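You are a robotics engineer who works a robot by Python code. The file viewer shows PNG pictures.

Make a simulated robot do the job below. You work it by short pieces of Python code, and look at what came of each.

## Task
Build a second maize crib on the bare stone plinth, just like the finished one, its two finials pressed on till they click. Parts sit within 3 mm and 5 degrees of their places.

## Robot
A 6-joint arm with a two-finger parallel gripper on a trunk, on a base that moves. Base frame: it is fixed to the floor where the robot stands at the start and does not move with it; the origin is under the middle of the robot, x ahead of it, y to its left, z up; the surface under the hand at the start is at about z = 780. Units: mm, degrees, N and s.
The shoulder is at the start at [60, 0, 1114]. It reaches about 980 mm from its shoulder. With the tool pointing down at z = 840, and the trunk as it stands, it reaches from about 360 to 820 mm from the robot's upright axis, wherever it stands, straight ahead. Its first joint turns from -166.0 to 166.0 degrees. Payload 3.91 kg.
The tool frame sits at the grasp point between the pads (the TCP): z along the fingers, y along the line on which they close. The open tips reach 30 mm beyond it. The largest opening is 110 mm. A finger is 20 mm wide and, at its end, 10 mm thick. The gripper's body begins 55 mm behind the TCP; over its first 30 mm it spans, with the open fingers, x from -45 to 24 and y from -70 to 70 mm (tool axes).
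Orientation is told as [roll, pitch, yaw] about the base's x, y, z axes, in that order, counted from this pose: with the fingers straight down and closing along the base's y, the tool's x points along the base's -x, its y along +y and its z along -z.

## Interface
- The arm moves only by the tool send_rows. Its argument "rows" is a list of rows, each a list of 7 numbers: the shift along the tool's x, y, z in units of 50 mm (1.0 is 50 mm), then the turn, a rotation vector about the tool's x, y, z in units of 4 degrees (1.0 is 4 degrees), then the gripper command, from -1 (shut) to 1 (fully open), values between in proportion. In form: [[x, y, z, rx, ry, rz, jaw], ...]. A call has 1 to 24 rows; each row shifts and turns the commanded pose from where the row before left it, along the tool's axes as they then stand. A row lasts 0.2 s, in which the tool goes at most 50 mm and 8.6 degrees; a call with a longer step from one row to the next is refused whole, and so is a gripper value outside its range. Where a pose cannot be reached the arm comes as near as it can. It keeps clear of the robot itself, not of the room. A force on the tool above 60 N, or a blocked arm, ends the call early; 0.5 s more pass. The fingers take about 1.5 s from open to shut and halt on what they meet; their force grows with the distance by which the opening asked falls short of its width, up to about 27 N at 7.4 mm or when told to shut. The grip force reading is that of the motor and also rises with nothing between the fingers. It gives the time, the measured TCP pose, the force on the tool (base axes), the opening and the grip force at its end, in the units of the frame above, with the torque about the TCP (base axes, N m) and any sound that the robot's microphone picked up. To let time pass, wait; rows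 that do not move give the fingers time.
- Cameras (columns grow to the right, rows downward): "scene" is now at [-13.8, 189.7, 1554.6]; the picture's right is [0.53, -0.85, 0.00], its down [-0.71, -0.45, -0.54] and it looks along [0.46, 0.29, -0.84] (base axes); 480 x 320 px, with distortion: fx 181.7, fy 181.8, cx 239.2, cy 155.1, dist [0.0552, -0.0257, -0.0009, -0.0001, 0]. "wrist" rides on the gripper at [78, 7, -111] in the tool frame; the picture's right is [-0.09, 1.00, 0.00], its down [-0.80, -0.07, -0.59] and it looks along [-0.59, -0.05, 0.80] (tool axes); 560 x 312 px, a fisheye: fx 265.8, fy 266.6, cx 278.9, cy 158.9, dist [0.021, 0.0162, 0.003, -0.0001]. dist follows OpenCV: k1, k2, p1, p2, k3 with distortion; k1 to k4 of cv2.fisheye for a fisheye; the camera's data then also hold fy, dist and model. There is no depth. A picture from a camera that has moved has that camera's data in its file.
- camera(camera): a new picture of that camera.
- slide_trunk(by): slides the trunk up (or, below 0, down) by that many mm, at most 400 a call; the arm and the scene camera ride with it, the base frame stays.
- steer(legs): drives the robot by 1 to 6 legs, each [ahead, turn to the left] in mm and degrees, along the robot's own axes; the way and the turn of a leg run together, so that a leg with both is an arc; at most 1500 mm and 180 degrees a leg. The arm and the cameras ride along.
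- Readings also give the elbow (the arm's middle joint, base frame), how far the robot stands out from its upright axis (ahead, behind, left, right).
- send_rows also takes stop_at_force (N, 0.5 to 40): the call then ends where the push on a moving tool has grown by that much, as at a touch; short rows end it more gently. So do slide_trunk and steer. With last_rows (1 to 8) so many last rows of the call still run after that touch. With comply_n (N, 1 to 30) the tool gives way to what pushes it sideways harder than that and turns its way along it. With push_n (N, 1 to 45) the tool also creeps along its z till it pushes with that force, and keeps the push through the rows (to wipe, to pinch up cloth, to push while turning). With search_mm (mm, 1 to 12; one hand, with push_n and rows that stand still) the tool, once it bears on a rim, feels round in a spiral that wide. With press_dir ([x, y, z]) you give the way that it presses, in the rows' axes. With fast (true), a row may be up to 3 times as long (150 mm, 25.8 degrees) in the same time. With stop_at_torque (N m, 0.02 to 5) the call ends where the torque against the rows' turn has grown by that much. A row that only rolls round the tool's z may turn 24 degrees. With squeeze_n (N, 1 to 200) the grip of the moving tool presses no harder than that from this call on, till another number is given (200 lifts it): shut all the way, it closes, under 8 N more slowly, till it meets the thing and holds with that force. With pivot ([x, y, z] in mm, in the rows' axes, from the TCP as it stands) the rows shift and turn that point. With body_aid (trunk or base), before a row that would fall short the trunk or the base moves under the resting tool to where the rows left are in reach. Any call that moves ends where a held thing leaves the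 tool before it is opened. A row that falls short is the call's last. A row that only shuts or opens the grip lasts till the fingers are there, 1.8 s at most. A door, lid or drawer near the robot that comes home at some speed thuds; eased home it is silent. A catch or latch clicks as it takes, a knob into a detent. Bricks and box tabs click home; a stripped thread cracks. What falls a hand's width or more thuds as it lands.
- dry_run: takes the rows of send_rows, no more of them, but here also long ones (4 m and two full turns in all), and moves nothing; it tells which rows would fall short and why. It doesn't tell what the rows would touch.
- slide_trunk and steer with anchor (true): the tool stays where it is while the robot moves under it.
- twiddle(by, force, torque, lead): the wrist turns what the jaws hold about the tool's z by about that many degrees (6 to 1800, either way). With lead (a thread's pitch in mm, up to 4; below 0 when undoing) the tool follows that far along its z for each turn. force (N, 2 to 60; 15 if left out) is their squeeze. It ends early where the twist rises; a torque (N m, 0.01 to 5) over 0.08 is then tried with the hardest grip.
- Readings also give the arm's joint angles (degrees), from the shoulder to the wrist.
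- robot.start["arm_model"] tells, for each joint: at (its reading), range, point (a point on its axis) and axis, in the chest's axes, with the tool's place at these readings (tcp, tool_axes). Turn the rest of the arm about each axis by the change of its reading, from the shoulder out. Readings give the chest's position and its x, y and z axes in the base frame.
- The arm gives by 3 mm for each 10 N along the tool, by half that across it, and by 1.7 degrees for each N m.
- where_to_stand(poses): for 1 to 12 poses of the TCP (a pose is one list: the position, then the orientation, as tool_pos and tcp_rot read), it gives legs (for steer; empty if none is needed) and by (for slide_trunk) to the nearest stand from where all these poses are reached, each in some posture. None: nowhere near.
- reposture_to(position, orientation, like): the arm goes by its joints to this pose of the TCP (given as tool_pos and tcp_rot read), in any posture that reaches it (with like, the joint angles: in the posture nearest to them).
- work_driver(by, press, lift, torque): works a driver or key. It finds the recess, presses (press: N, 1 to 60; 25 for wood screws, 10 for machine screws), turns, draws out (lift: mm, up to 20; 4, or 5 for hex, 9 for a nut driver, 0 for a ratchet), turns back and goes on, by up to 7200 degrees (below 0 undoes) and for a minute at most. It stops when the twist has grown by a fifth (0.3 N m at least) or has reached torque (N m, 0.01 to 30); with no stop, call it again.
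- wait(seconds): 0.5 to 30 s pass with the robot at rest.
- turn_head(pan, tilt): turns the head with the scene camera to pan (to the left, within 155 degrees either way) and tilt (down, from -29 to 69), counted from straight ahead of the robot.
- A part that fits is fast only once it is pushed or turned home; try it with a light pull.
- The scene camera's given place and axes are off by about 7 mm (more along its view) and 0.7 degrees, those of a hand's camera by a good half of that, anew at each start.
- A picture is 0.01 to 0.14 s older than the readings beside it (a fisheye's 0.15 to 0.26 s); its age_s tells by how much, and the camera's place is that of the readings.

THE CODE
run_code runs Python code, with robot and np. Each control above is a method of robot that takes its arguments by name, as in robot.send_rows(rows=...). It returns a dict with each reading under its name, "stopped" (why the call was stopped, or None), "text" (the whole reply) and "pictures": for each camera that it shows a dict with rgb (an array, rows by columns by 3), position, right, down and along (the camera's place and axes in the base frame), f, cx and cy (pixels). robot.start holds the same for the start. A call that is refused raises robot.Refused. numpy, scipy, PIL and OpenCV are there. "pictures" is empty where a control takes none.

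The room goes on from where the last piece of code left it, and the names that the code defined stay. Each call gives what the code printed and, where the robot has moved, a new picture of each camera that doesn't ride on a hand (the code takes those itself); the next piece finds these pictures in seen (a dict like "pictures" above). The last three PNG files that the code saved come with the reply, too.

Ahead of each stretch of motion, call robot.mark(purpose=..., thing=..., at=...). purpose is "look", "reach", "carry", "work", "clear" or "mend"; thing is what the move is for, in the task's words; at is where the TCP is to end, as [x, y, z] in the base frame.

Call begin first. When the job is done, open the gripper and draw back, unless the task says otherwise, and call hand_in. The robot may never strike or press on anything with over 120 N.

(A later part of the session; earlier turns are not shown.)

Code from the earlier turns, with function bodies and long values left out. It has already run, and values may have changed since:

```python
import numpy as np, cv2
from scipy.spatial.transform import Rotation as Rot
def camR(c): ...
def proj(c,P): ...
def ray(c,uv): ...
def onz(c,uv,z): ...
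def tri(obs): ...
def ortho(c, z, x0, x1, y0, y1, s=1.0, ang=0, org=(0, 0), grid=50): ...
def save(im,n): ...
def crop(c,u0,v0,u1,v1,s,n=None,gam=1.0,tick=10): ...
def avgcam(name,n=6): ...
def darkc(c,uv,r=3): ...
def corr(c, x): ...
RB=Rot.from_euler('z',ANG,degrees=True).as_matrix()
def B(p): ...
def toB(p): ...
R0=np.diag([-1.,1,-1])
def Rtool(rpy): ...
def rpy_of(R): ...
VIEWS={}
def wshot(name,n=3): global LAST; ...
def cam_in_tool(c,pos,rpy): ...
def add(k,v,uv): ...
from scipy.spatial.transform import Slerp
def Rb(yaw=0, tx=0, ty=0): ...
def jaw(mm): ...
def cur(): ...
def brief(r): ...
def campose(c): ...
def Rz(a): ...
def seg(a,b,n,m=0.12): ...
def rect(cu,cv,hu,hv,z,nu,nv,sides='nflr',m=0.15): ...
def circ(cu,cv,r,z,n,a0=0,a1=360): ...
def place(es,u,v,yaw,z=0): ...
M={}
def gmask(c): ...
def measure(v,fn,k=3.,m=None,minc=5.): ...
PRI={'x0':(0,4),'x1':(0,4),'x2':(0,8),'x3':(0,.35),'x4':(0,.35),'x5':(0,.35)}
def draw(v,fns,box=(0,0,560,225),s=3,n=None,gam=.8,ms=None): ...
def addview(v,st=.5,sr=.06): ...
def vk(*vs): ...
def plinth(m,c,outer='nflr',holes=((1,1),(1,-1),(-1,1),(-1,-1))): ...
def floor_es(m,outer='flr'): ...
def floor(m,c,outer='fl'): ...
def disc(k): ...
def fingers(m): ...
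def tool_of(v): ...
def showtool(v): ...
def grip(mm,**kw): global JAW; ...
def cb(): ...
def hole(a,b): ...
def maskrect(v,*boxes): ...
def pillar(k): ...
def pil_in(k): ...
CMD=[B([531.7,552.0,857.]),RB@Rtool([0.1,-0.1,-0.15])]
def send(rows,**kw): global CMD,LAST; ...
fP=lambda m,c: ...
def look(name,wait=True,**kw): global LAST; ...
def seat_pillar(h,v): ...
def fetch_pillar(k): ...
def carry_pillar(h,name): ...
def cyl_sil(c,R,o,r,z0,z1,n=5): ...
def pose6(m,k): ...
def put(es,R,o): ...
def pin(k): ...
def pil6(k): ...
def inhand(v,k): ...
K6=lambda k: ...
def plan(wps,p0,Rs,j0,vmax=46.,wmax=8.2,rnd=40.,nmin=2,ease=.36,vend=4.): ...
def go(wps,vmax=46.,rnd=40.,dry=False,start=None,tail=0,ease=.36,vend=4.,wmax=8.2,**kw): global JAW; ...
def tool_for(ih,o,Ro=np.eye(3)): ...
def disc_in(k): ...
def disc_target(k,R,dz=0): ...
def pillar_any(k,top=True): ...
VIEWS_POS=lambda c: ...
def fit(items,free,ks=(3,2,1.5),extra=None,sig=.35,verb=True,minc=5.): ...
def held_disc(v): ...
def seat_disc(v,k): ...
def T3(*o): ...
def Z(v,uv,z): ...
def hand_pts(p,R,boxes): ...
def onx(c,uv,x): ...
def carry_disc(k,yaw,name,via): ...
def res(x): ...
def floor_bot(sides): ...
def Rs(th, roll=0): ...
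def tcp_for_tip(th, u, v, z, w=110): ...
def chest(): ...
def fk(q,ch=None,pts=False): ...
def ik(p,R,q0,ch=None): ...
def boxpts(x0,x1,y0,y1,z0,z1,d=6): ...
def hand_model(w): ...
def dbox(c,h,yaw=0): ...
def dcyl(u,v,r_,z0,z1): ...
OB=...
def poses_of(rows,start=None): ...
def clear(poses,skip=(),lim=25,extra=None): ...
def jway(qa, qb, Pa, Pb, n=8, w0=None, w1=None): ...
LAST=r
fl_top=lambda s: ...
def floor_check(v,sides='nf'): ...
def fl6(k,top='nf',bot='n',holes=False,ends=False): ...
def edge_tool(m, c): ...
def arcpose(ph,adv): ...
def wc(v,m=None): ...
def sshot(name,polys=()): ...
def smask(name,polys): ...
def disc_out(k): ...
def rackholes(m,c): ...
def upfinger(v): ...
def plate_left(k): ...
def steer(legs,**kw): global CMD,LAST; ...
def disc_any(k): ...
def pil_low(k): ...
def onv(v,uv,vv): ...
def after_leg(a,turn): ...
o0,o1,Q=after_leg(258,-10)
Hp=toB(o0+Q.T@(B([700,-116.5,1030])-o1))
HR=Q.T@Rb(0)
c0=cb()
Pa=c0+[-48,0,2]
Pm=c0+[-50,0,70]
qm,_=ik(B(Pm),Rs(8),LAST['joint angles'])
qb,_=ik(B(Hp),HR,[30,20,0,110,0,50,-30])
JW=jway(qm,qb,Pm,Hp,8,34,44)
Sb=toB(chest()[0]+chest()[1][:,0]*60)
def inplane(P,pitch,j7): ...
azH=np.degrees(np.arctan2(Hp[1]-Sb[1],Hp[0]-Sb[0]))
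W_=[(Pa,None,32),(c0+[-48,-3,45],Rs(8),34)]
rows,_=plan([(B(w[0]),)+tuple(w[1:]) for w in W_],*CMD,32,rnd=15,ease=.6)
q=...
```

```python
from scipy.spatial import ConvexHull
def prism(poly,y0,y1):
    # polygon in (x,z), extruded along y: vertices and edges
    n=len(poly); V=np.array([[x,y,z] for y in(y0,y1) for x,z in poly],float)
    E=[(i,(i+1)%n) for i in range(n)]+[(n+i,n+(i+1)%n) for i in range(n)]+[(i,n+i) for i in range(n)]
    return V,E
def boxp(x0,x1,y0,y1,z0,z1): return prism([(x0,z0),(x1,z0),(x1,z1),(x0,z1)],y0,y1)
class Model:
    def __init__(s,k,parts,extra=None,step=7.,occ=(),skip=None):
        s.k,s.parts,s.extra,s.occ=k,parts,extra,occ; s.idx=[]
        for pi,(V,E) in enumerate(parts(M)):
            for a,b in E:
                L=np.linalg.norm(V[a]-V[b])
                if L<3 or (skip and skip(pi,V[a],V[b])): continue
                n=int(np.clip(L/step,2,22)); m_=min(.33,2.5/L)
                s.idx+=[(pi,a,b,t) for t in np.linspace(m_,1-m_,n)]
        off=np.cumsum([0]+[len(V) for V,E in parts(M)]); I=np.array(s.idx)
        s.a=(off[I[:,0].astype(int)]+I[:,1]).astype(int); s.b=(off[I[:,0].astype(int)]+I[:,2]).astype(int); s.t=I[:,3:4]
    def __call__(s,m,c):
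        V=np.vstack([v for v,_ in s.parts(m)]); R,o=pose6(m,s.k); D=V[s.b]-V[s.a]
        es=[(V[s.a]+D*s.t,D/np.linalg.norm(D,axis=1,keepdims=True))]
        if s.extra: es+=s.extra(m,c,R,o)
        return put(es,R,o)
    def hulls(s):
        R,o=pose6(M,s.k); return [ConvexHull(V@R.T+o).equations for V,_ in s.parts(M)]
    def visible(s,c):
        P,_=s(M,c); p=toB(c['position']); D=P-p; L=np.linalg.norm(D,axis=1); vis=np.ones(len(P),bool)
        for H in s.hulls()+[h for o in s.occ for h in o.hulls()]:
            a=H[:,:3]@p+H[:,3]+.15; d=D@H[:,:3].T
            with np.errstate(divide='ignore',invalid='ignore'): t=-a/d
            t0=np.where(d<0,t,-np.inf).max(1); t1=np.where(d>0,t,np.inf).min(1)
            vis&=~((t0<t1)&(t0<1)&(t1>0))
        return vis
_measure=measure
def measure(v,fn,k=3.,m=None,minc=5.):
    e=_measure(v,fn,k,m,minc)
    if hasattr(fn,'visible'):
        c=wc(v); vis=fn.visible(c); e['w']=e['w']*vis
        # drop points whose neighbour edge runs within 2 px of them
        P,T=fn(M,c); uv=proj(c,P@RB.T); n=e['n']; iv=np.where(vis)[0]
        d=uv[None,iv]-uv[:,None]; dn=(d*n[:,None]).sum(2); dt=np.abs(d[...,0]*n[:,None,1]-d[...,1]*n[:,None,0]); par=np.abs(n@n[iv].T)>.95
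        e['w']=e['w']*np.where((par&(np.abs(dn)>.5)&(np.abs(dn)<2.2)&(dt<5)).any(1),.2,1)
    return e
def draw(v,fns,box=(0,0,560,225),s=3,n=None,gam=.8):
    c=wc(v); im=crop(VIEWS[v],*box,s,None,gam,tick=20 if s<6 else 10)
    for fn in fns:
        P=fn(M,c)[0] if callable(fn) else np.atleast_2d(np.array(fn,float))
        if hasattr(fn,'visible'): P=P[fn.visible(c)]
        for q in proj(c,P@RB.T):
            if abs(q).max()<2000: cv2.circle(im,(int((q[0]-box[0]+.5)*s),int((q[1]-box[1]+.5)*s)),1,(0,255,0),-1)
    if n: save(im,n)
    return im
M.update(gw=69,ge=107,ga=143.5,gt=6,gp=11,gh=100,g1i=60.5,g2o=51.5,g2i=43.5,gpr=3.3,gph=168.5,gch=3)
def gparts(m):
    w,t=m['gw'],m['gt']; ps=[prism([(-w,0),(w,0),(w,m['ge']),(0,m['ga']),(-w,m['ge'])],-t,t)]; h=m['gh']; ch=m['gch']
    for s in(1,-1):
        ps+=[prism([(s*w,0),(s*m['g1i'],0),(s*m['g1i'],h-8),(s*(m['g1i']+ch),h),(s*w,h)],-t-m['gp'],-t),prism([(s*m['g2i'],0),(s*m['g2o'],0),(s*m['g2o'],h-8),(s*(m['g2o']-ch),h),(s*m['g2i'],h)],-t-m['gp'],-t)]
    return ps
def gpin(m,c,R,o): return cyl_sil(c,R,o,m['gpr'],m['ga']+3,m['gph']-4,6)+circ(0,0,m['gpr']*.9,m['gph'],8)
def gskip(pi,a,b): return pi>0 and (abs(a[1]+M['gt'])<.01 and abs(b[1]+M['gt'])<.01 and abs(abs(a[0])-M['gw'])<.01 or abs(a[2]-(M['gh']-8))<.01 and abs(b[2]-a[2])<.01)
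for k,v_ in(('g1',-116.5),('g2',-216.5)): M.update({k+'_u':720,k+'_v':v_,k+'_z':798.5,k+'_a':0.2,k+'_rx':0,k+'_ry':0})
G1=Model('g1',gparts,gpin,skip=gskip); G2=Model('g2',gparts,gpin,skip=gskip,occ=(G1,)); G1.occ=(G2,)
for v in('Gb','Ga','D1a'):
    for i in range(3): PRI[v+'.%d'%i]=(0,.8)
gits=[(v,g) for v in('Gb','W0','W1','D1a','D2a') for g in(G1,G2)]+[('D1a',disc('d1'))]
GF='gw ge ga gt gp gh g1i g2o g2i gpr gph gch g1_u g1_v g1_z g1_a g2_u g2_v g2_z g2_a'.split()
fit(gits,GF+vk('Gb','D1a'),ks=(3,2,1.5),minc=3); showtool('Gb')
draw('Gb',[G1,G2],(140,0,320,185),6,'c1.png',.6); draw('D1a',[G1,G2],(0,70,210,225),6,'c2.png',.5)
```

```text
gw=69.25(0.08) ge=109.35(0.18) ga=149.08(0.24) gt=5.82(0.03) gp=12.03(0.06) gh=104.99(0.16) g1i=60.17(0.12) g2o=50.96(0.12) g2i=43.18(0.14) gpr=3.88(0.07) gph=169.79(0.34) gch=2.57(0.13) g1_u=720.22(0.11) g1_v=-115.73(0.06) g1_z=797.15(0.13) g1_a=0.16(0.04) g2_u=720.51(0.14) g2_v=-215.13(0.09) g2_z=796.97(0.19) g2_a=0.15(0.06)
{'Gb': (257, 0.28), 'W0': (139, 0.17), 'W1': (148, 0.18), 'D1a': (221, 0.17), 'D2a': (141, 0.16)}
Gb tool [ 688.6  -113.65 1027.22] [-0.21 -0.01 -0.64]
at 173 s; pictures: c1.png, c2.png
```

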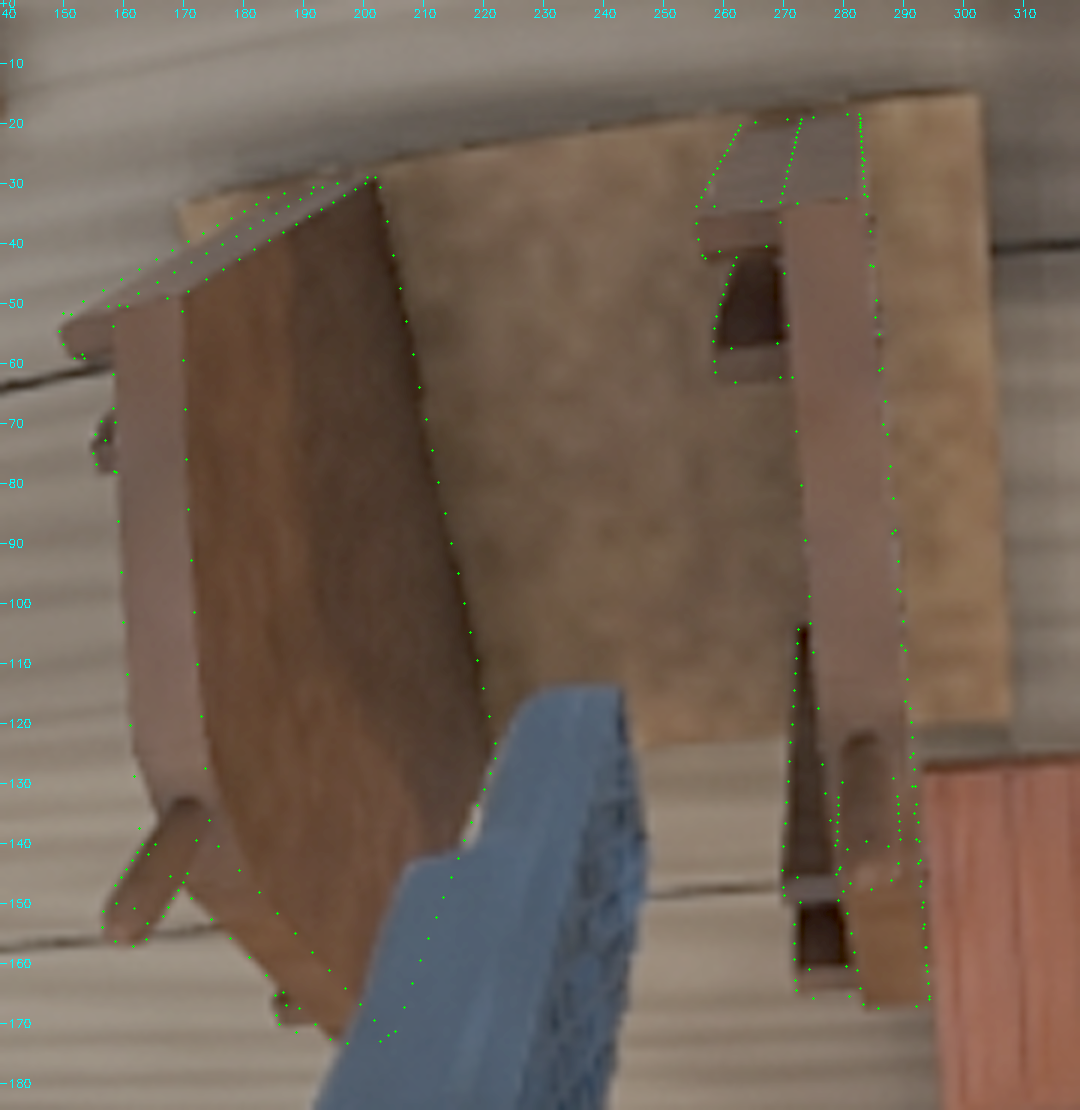

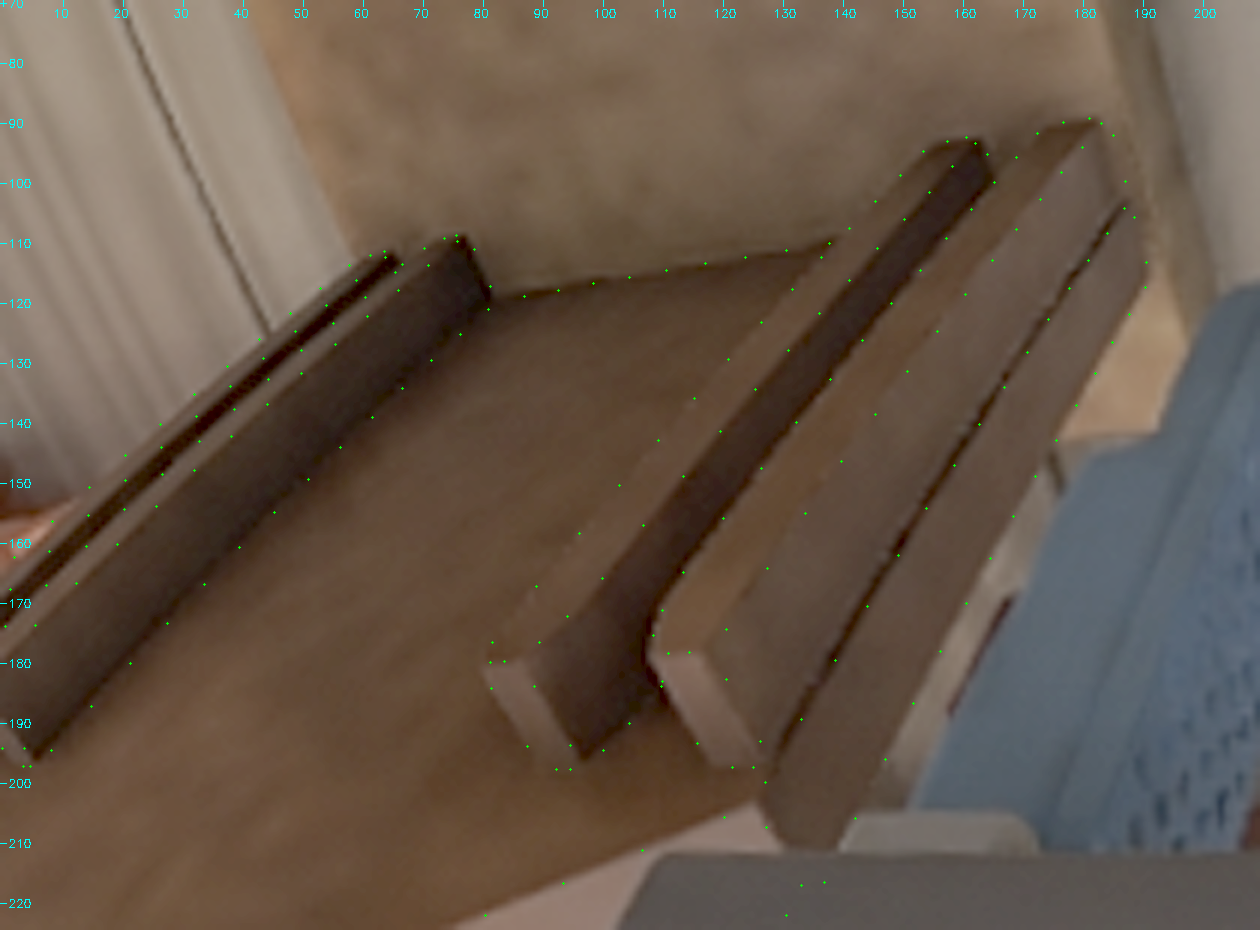

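```python
def resync(v,off=(0,0,0)):
    global CMD
    p,R=tool_of(v); p2,R2=cur(); CMD=[p+B(off),Slerp([0,1],Rot.from_matrix([R,R2]))([.4]).as_matrix()[0]]
resync('Gb')
go([([720.2,-115.7,1000],Rb(.15),34),([720.2,-115.7,927],Rb(.15),30)],vmax=30,rnd=15,vend=3)
c=look('Gc',show=False)
fit([('Gc',G1),('Gc',G2)],vk('Gc'),ks=(4,2,1.5),minc=3); showtool('Gc')
```

```text
rows 11
t 175.1 tcp(b) [ 721.7 -117.6  927.3] rpy(b) [-0.2  0.2 -0. ] F(b) [-0.5  0.1 -0.5] M(b) [0.02 0.   0.03] w 31.0 gf 0.0 stop None
   > joints allow a turn about the tool's z of: [200.0, -140.0]
   cmd [ 720.2 -115.7  927. ] [0.   0.   0.15]
mean force [ 0.09 -0.04  0.1 ] M [ 0.018 -0.008 -0.02 ]
Gc cam-derived tcp [ 722.55 -115.91  929.36] [-0.08  0.12 -0.03]
{'Gc': (150, 0.2)}
Gc tool [ 719.93 -115.6   928.58] [-0.1   0.15 -0.03]
at 176 s; pictures: scene
```

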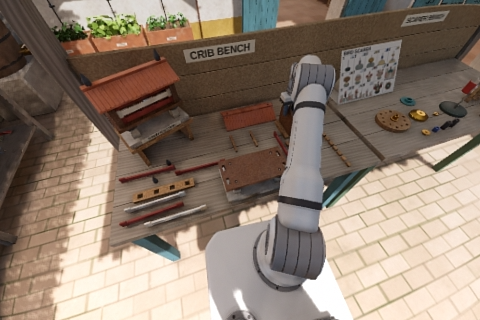

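```python
grip(0)
c=look('Gd',wait=False)
fit([('Gd',G2)],vk('Gd'),ks=(3,2,1.5),minc=3,verb=False); PRI['g1_z']=(797.1,.5)
fit([('Gd',G1)],K6('g1'),ks=(3,2,1.5),minc=3); showtool('Gd'); ih=inhand('Gd','g1'); print(ih[0].round(2)); PRI.pop('g1_z')
M.update(N_u=467.4,N_v=171.6,N_z=881.4,N_a=.15)
def nfloor(sides='nflr'):
    def fn(m,c):
        es=rect(0,0,m['fl_hu'],m['fl_hv'],0,14,26,sides)
        for a in(1,-1):
            for b in (1,-1): es+=circ(a*m['hs_u'],b*m['hs_v'],m['fh'],0,10)+rect(a*m['sl_u'],b*m['sl_v'],m['sl_hu'],m['sl_hv'],0,4,2,m=.28)
        return place(es,m['N_u'],m['N_v'],m['N_a'],m['N_z'])
    return fn
def slot(b): return np.array([M['N_u'],M['N_v'],M['N_z']])+Rz(M['N_a'])@[0,b*M['sl_v'],0]
t,Rt=tool_for(ih,slot(1),Rz(M['N_a'])); print(t,rpy_of(RB.T@Rt))
if 10<LAST['gripper_width']<13:
    robot.mark(purpose='carry',thing='first gable',at=list(B(t)))
    c0=cb()
    go([(c0+[0,0,45],),([660,-30,1050],),([t[0],t[1],1075],Rt),(t+[0,0,24],)],rnd=28,vmax=42)
    c=look('Ge')
```

```text
t 176.4 tcp(b) [ 722.  -117.6  927.1] rpy(b) [-0.2  0.2 -0. ] F(b) [-0.2 -0.  -0.3] M(b) [ 0.02 -0.01  0.01] w 11.9 gf 26.6 stop None
   > mean force: [0.02, 0.34, 0.17]
   > joints allow a turn about the tool's z of: [200.0, -140.0]
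   cmd [ 720.2 -115.7  927. ] [0.   0.   0.15]
Gd cam-derived tcp [ 722.72 -115.99  929.14] [-0.08  0.13 -0.03]
g1_u=720.11(0.67) g1_v=-113.85(0.40) g1_z=797.25(0.39) g1_rx=0.89(0.17) g1_ry=1.08(0.36) g1_a=0.72(0.10)
{'Gd': (50, 0.17)}
Gd tool [ 722.4  -116.77  928.43] [-0.06  0.11 -0.1 ]
[  2.05   3.04 131.17]
[ 466.83952027  302.2837414  1012.61086314] [-0.93537101 -0.98762152 -0.65548694]
rows 21
t 180.9 tcp(b) [ 467.5  300.9 1038.6] rpy(b) [-1.  -0.8 -0.5] F(b) [ 0.6 -0.1 -1.8] M(b) [-0.    0.02 -0.02] w 11.9 gf 26.9 stop None
   > joints allow a turn about the tool's z of: [150.0, -180.0]
   cmd [ 466.8  302.3 1036.6] [-0.94 -0.99 -0.66]
mean force [ 1.52  0.01 -1.6 ] M [-0.045 -0.003  0.   ]
Ge cam-derived tcp [ 467.21  301.14 1037.49] [-0.96 -0.82 -0.41]
at 181 s; pictures: scene, Gd.png, Ge.png
```

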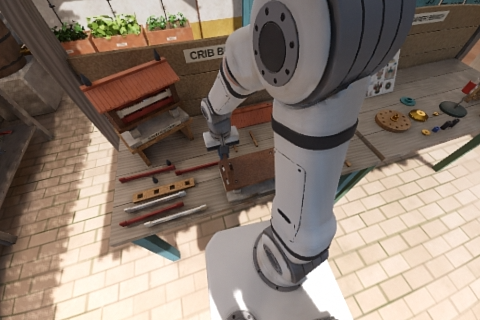

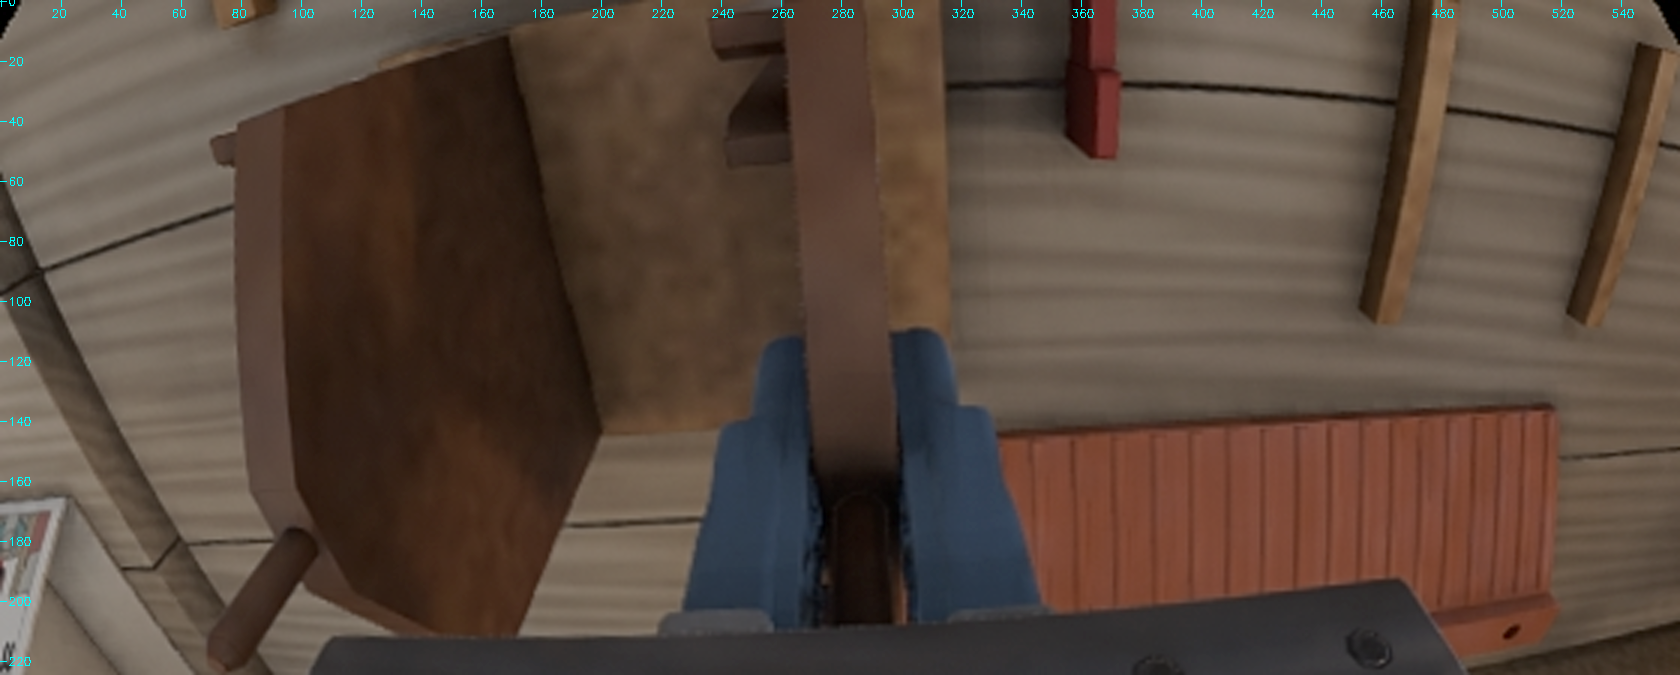

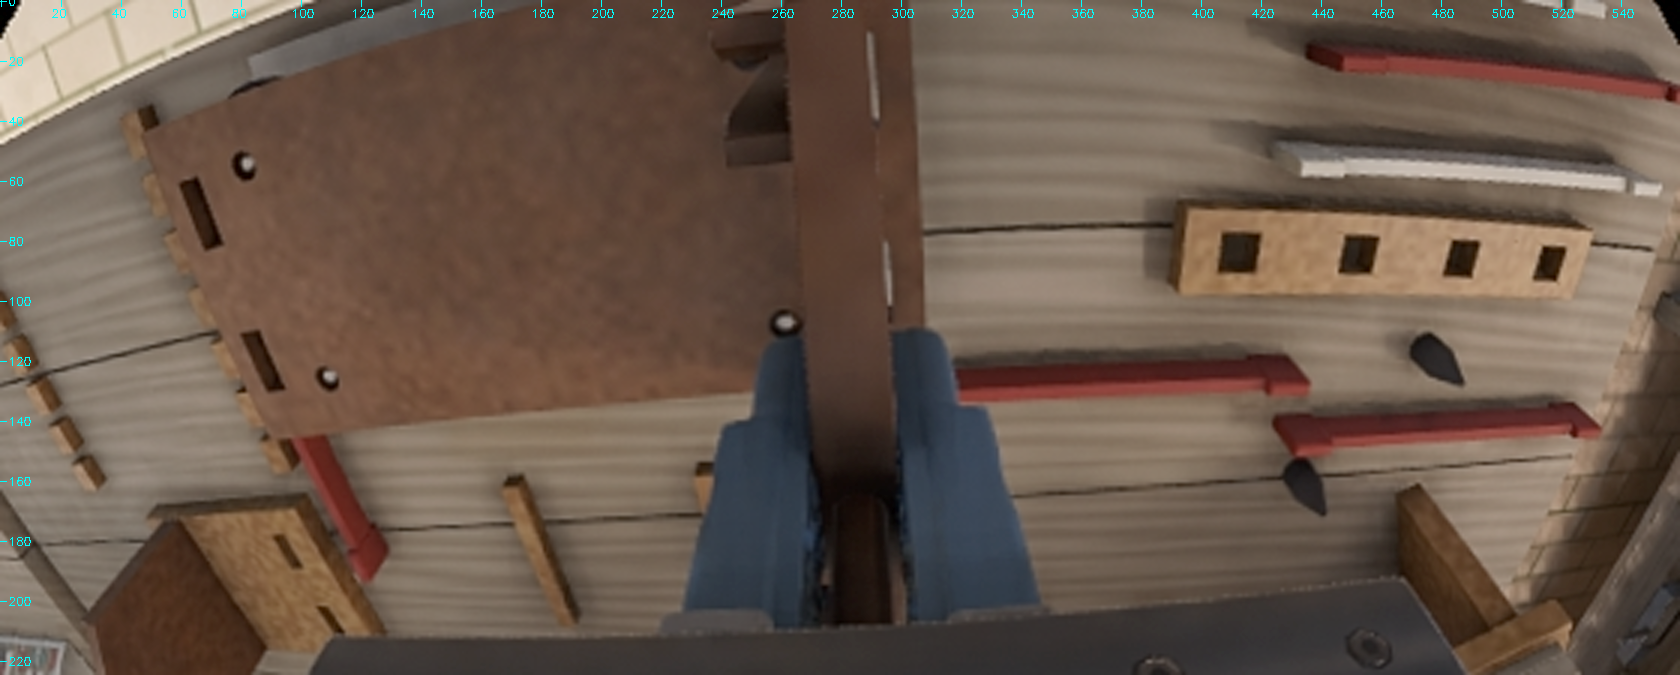

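```python
maskrect('Ge',(232,0,299,210))
fit([('Ge',nfloor()),('Ge',rackholes),('Ga',nfloor())],vk('Ge','Ga')+['N_u','N_v','N_z','N_a'],ks=(4,2,1.5),minc=3); showtool('Ge')
VIEWS['Ge']['mask']=gmask(VIEWS['Ge'])
def set_obj(k,v,o_t,R_t):
    p,R=tool_of(v); o=toB(p+R@o_t); e=Rot.from_matrix(RB.T@R@R_t).as_euler('xyz',degrees=True)
    M.update(zip(K6(k),[*o,*e]))
G1.occ=()
IHG=(np.array([-.5,.35,131.4]),R0.copy())
set_obj('g1','Ge',*IHG); PRI['g1_ry']=(M['g1_ry'],.3)
draw('Ge',[G1,nfloor()],(200,0,340,125),8,'c1.png',.6)
fit([('Ge',G1)],['g1_u','g1_v','g1_ry'],ks=(3,2,1.5),minc=3); print(inhand('Ge','g1')[0].round(2)); PRI.pop('g1_ry')
t,Rt=tool_for(IHG,slot(1),Rz(M['N_a'])); print('target',t,rpy_of(RB.T@Rt))
```

```text
N_u=468.08(0.36) N_v=172.30(0.31) N_z=884.16(0.48) N_a=0.58(0.05)
{'Ge': (134, 0.19), 'Ga': (143, 0.15)}
Ge tool [ 467.87  300.72 1038.17] [-0.96 -0.86 -0.38]
g1_u=469.77(0.31) g1_v=298.95(0.04) g1_ry=-0.72(0.17)
{'Ge': (47, 0.33)}
[5.0000e-02 4.4000e-01 1.3139e+02]
target [ 466.26325385  303.50890331 1015.55577596] [0.         0.         0.57509235]
at 181 s; pictures: c1.png
```

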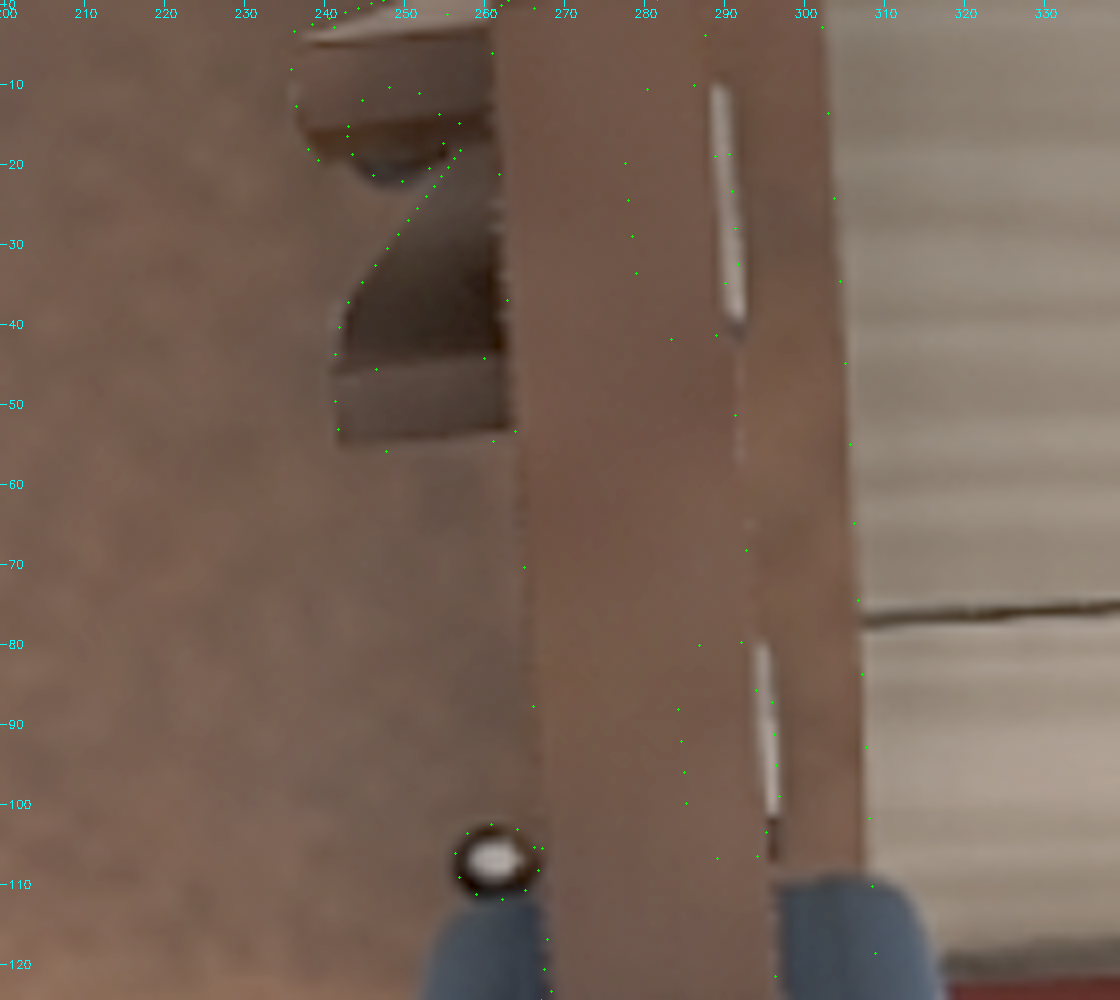

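```python
tiles=[]
for v in('Ga','Ge'):
    row=[]
    for k,(a,b) in {'q1':(1,-1),'q2':(-1,-1),'q3':(1,1),'q4':(-1,1)}.items():
        h=np.array([M['N_u'],M['N_v'],M['N_z']])+Rz(M['N_a'])@[a*M['hs_u'],b*M['hs_v'],0]
        q=proj(wc(v),B(h)); u0,v0=int(q[0])-9,max(0,int(q[1])-9)
        row.append(draw(v,[circ(h[0],h[1],M['fh'],h[2],16)[0][0],circ(h[0],h[1],2.36,h[2],10)[0][0]],(u0,v0,u0+19,v0+19),20,None,.8))
    tiles.append(np.hstack(row))
save(np.vstack(tiles),'c1.png')
print([round(M[k],2) for k in vk('Ga','Ge')])
for k,(a,b) in {'q1':(1,-1),'q2':(-1,-1),'q3':(1,1),'q4':(-1,1)}.items(): print(k,(np.array([M['N_u'],M['N_v'],0])+Rz(M['N_a'])@[a*M['hs_u'],b*M['hs_v'],0]).round(1),round(M[k+'_u'],1),round(M[k+'_v'],1))
```

```text
[np.float64(1.63), np.float64(1.52), np.float64(0.88), np.float64(-0.06), np.float64(-0.05), np.float64(0.14), np.float64(-0.4), np.float64(0.87), np.float64(-0.13), np.float64(-0.04), np.float64(0.01), np.float64(-0.02)]
q1 [516.9  73.1   0. ] 515.7 72.3
q2 [421.3  72.2   0. ] 419.5 72.1
q3 [514.9 272.4   0. ] 514.9 271.3
q4 [419.3 271.5   0. ] 419.3 271.0
at 181 s; pictures: c1.png
```

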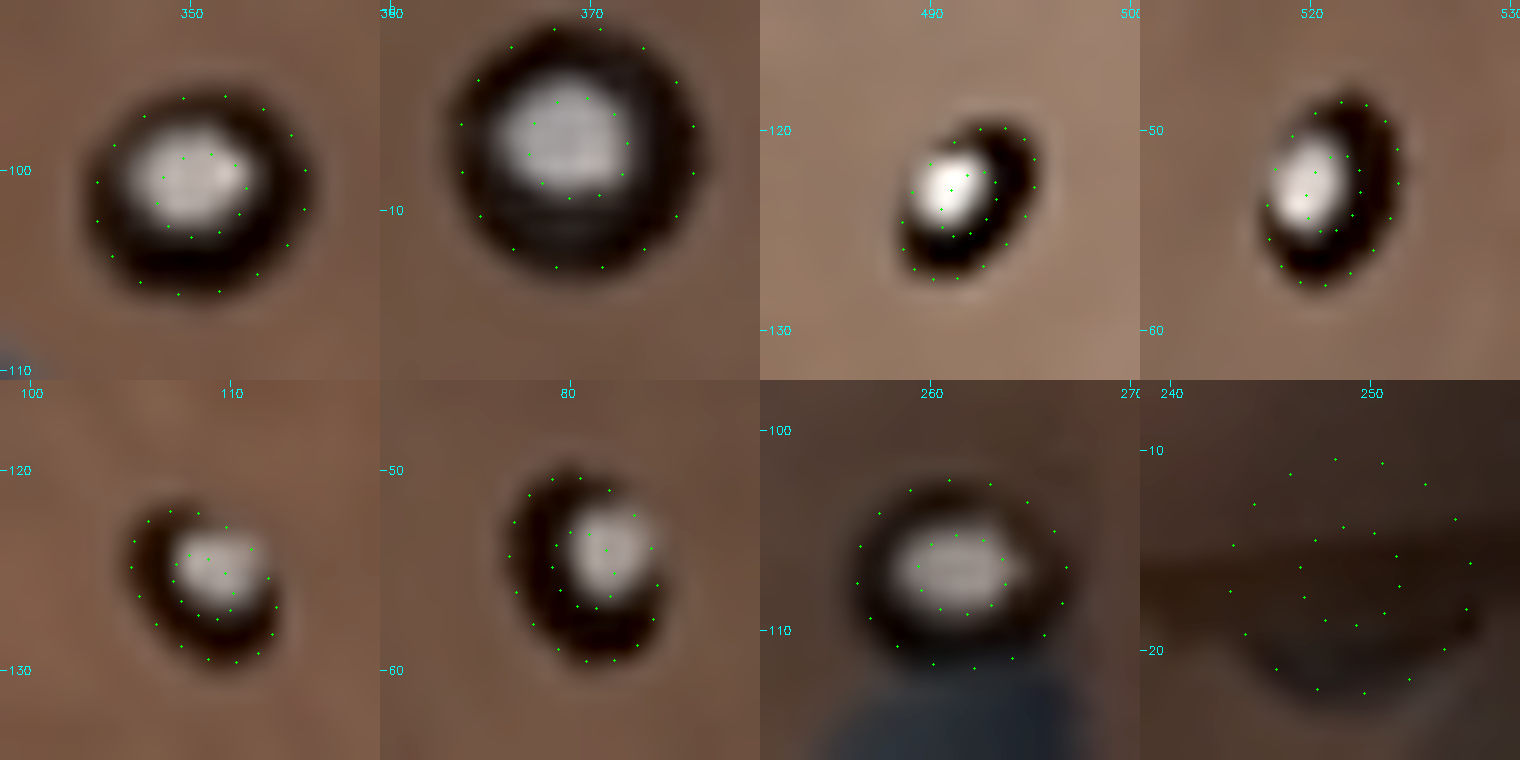

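```python
def discpin(k):
    def fn(m,c):
        o=np.array([m[k+'_u'],m[k+'_v'],m[k+'_z']]); p=toB(c['p0'])-np.array([M[k+'_u'],M[k+'_v'],M[k+'_z']]); a=np.degrees(np.arctan2(-p[1],-p[0]))
        return put(circ(0,0,m['d_r'],0,20,a-80,a+80)+circ(0,0,m['d_r'],-m['dt2'],20,a+100,a+260)+circ(0,0,m['d_r'],0,12,a+140,a+220),np.eye(3),o)
    return fn
def pintip(k):
    def fn(m,c):
        o=np.array([m[k+'_u']+m[k+'_du'],m[k+'_v']+m[k+'_dv'],m[k+'_z']])
        return put(cyl_sil(c,np.eye(3),o,5,1,m['prot']-6,5)+circ(0,0,2.36,m['prot'],10),np.eye(3),o)
    return fn
M.update(dt2=8.1,prot=15)
for k in('s2','s4'): M[k+'_du']=M[k+'_dv']=0; PRI[k+'_du']=PRI[k+'_dv']=(0,.5); M[k+'_z']=866.5
for v in('D3d','D1d','D4d'): maskrect(v,(230,72,340,178))
fit([('D1d',lambda m,c:plinth(m,c,'fr',())),('D1d',lambda m,c:floor(m,c,'r'))],vk('D1d'),ks=(4,2,1.5))
fit([('D3d',lambda m,c:plinth(m,c,'fl',())),('D3d',lambda m,c:floor(m,c,'l'))],vk('D3d'),ks=(4,2,1.5))
its=[(v,f_(k)) for v,k in(('D1c','s2'),('D1d','s2'),('D4c','s2'),('D3c','s4'),('D3d','s4')) for f_ in(discpin,pintip)]
fit(its,['dt2','prot']+[k+s for k in('s2','s4') for s in('_u','_v','_z','_du','_dv')],ks=(4,2,1.5),minc=2.5)
a=draw('D1d',[discpin('s2'),pintip('s2')],(380,0,495,100),7,None,.5); b=draw('D3d',[discpin('s4'),pintip('s4')],(80,0,195,100),7,None,.5); save(np.hstack([a,b]),'c1.png')
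```

```text
{'D1d': (66, 0.08)}
{'D3d': (24, 0.18)}
dt2=7.99(0.12) prot=15.07(0.14) s2_u=419.13(0.04) s2_v=72.28(0.05) s2_z=866.21(0.07) s2_du=0.37(0.08) s2_dv=-0.04(0.09) s4_u=420.20(0.07) s4_v=271.44(0.11) s4_z=868.00(0.17) s4_du=-0.75(0.10) s4_dv=0.08(0.11)
{'D1c': (54, 0.24), 'D1d': (56, 0.22), 'D4c': (70, 0.17), 'D3c': (52, 0.47), 'D3d': (54, 0.29)}
at 181 s; pictures: c1.png
```

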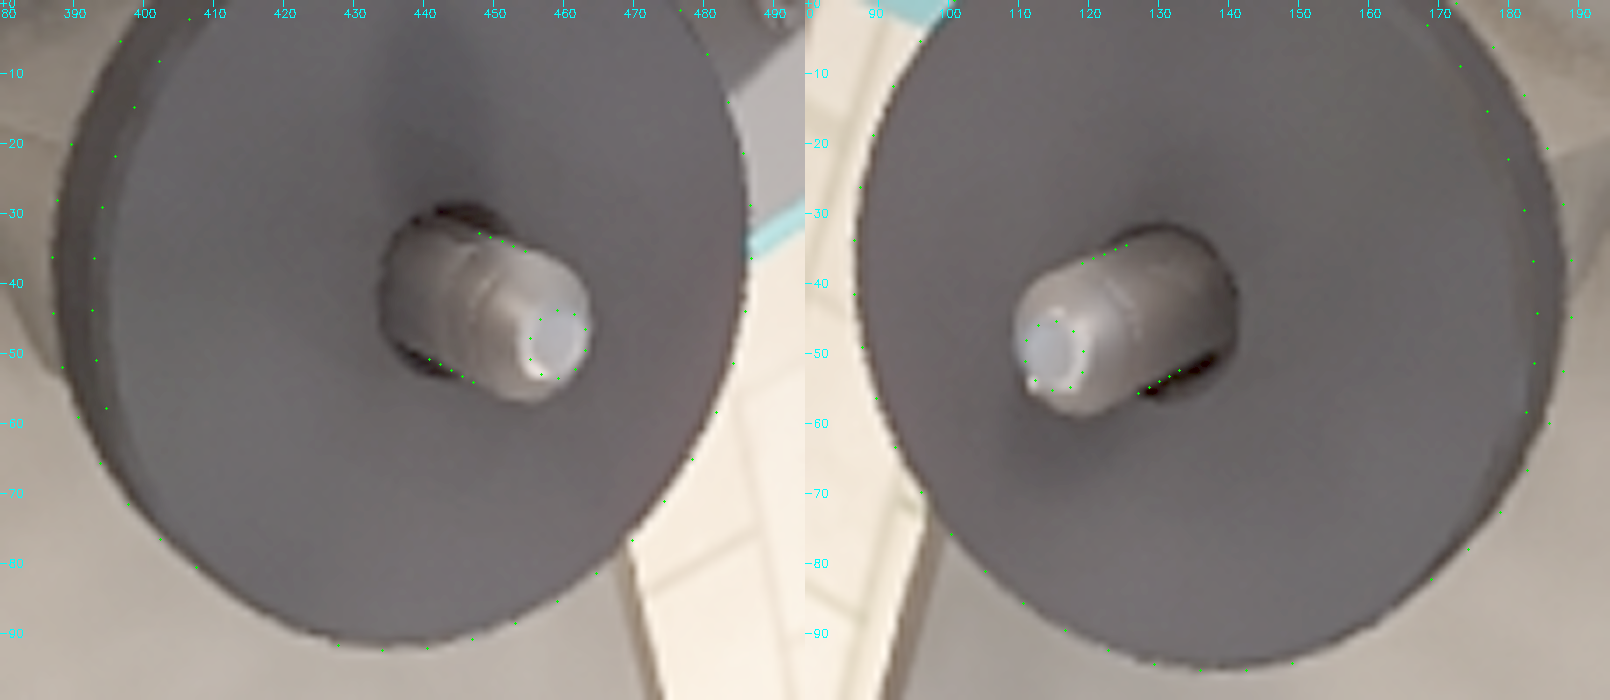

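```python
def delta_to(v,t,Rt,gain=1.):
    # commanded pose that moves the tool, as seen in view v, to (t,Rt)
    p,R=tool_of(v); return cb()+(np.array(t)-toB(p))*gain, Rot.from_matrix(Rt@R.T@CMD[1]).as_matrix()
IHG=(np.array([-.2,.4,131.4]),R0.copy())
t,Rt=tool_for(IHG,slot(1),Rz(M['N_a']))
P_,R_=delta_to('Ge',t+[0,0,18.5],Rt)
go([(P_,R_)],vmax=3,vend=2.5,wmax=.8)
c=look('Gf'); maskrect('Gf',(232,0,299,210))
fit([('Gf',nfloor()),('Gf',rackholes)],vk('Gf'),ks=(4,2,1.5),minc=3); showtool('Gf')
p,R=tool_of('Gf'); print('tenon error',(slot(1)-toB(p+R@(IHG[0]+[0,0,14]))).round(2))
```

```text
rows 3
t 182.4 tcp(b) [ 466.4  303.7 1033.3] rpy(b) [-0.1 -0.   0.5] F(b) [ 1.   0.  -2.1] M(b) [0.01 0.01 0.01] w 11.9 gf 26.8 stop None
   > joints allow a turn about the tool's z of: [160.0, -180.0]
   cmd [ 465.5  305.  1032.5] [ 0.02 -0.12  0.3 ]
mean force [ 0.38 -0.38 -1.8 ] M [-0.005  0.013 -0.03 ]
Gf cam-derived tcp [ 466.34  304.3  1033.42] [-0.16  0.    0.46]
{'Gf': (135, 0.17)}
Gf tool [ 466.96  303.91 1034.09] [-0.15 -0.02  0.56]
tenon error [-0.45 -0.06 -4.53]
at 183 s; pictures: scene, Gf.png
```

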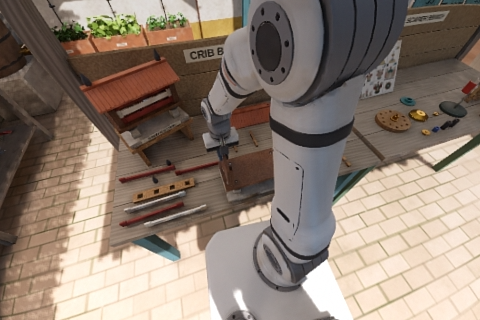

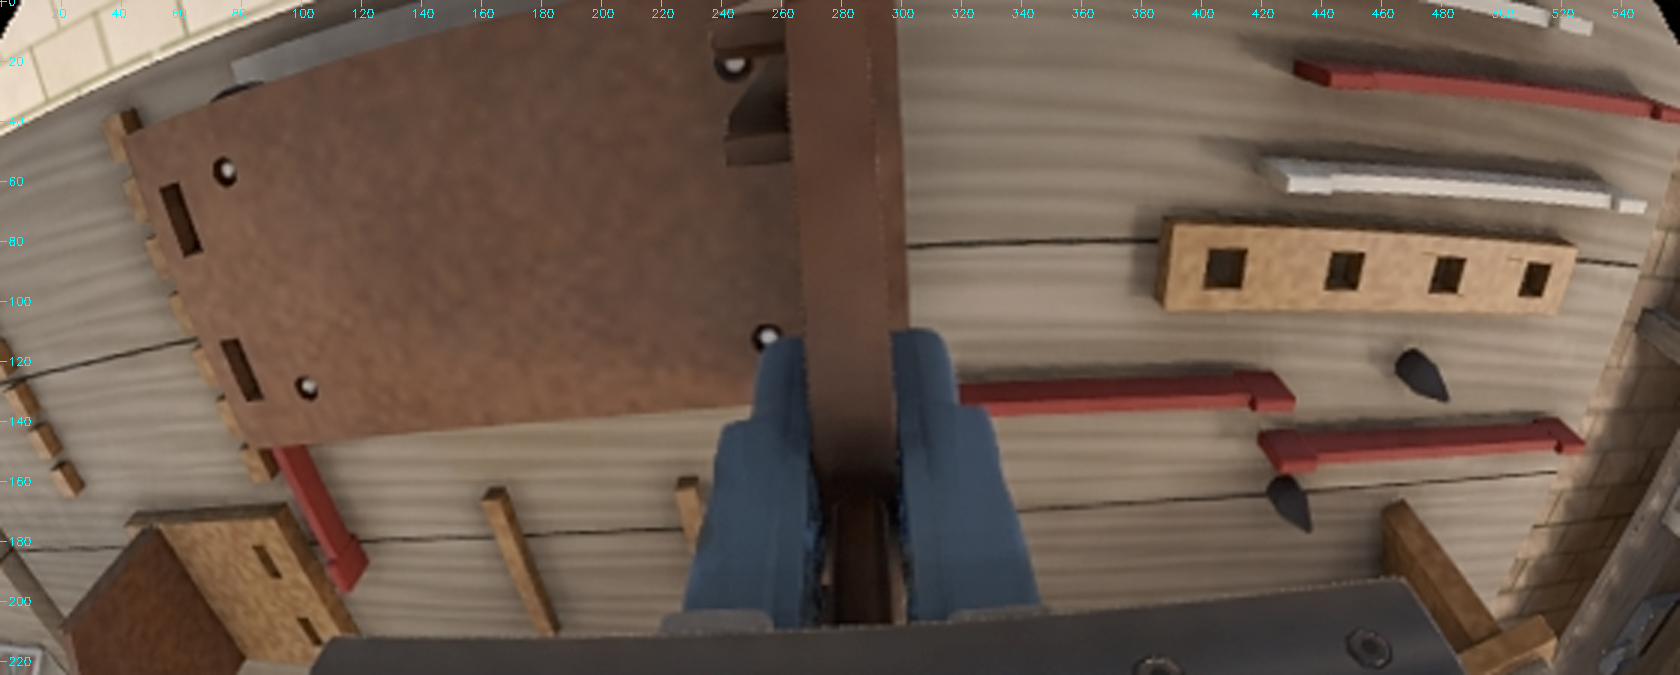

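```python
go([(cb()+[-.3,0,-22],)],vmax=3.5,vend=3.5,stop_at_force=8)
c=look('Gg'); maskrect('Gg',(232,0,299,210))
fit([('Gg',nfloor()),('Gg',rackholes)],vk('Gg'),ks=(4,2,1.5),minc=3); showtool('Gg')
p,R=tool_of('Gg'); print('base error',(slot(1)-toB(p+R@IHG[0])).round(2))
```

```text
rows 7
t 185.0 tcp(b) [ 466.5  303.2 1016. ] rpy(b) [-0.1  0.2  0.4] F(b) [ 0.2  0.1 -1.8] M(b) [ 0.05 -0.04  0.03] w 11.9 gf 27.7 stop stopped in row 7: the force on the tool changed by as much as was asked; the commanded pose now lies on the row's line, as far along as the tool got
   > joints allow a turn about the tool's z of: [160.0, -180.0]
   > stopped in row 7: the force on the tool changed by as much as was asked; the commanded pose now lies on the row's line, as far along as the tool got
   cmd [ 465.3  305.  1016. ] [ 0.02 -0.12  0.3 ]
mean force [ 1.34  0.09 -0.3 ] M [-0.029 -0.042  0.01 ]
Gg cam-derived tcp [ 466.46  304.79 1016.71] [-0.25  0.09  0.48]
{'Gg': (134, 0.18)}
Gg tool [ 466.79  303.69 1016.24] [-0.14  0.09  0.52]
base error [-0.02  0.09 -0.68]
at 186 s; pictures: scene, Gg.png
```

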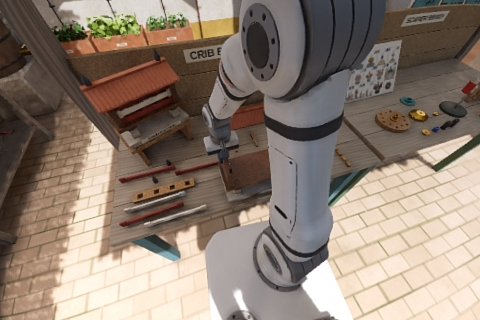

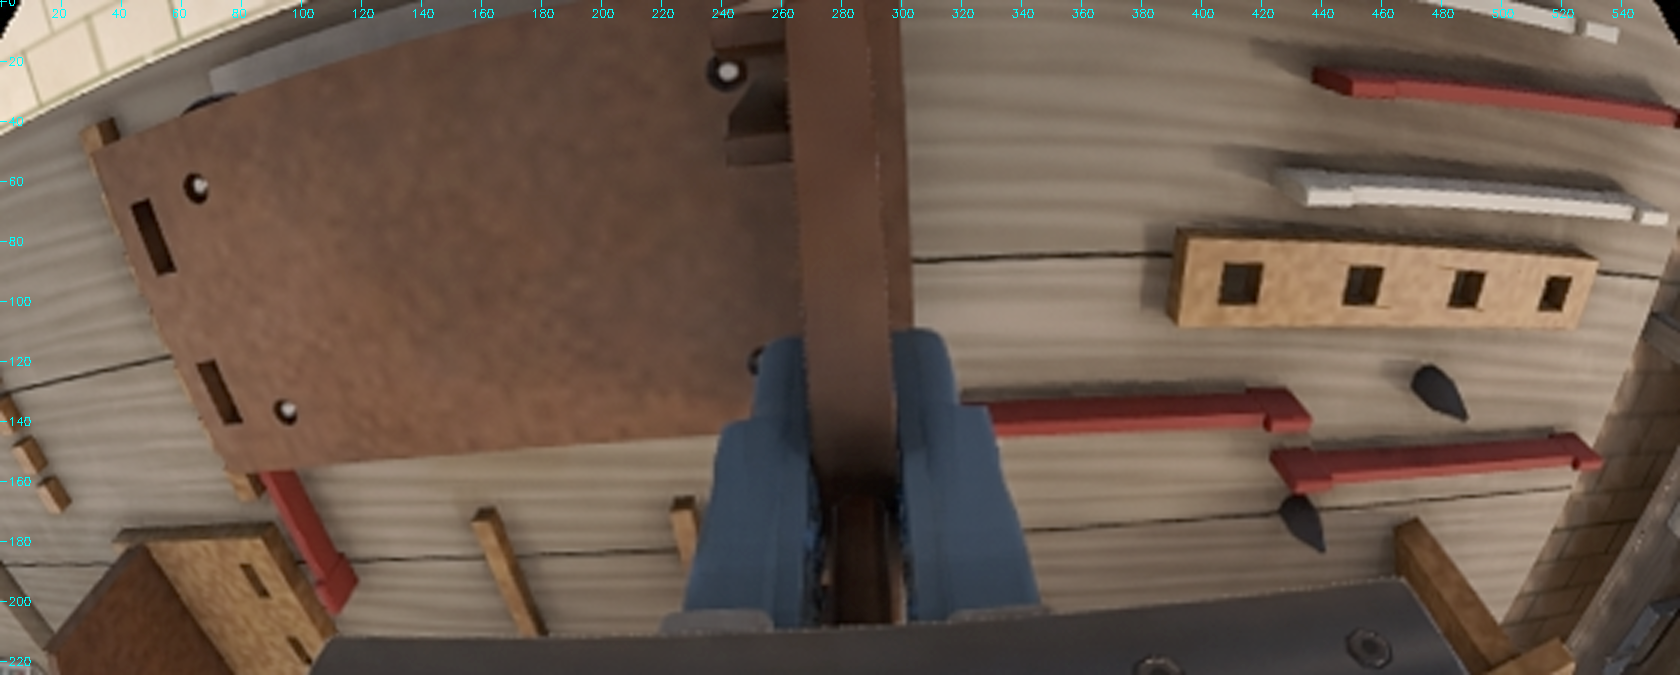

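```python
o=slot(1); M.update(g1_u=o[0],g1_v=o[1],g1_z=o[2],g1_rx=0,g1_ry=0,g1_a=M['N_a']); G2.occ=()
OB['g1']=dbox([o[0],o[1]-6,o[2]+55],[69,12,55]); OB['g1top']=dbox([o[0],o[1],o[2]+120],[35,6,25]); OB['g1pin']=dcyl(o[0],o[1],4,1000,1054); OB['floor']=dbox([468,172.3,876],[75,150,8])
resync('Gg')
robot.mark(purpose='clear',thing='first gable',at=list(B([467,304,1100])))
grip(30)
c0=cb(); t=np.array([M['g2_u'],M['g2_v'],927.5])
W_=[([c0[0],c0[1],1125],),([t[0],t[1],1035],Rb(.15),34),(t,None,30)]
go(W_,dry=True)
robot.mark(purpose='reach',thing='second gable',at=list(B(t)))
go(W_,rnd=30,vend=3.5,ease=.4)
c=look('Gh')
```

```text
t 186.1 tcp(b) [ 466.3  303.5 1015.8] rpy(b) [-0.2  0.1  0.4] F(b) [0.5 0.6 0.4] M(b) [ 0.01 -0.    0.  ] w 29.5 gf 0.1 stop None
   > mean force: [0.59, 0.09, -0.42]
   > joints allow a turn about the tool's z of: [160.0, -180.0]
   cmd [ 466.8  303.7 1016.2] [-0.16  0.09  0.47]
every row is in reach
rows 24
t 191.1 tcp(b) [ 718.9 -213.4  930.5] rpy(b) [ 0.3 -0.1  0. ] F(b) [-0.5 -0.3 -1.2] M(b) [-0.01 -0.02  0.  ] w 31.0 gf 0.1 stop None
   > joints allow a turn about the tool's z of: [200.0, -130.0]
   cmd [ 720.5 -215.1  927.5] [0.   0.   0.15]
mean force [-0.69 -0.36  0.8 ] M [0.013 0.005 0.   ]
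Gh cam-derived tcp [ 718.27 -214.85  929.6 ] [ 0.23 -0.04 -0.14]
at 192 s; pictures: scene, Gh.png
```

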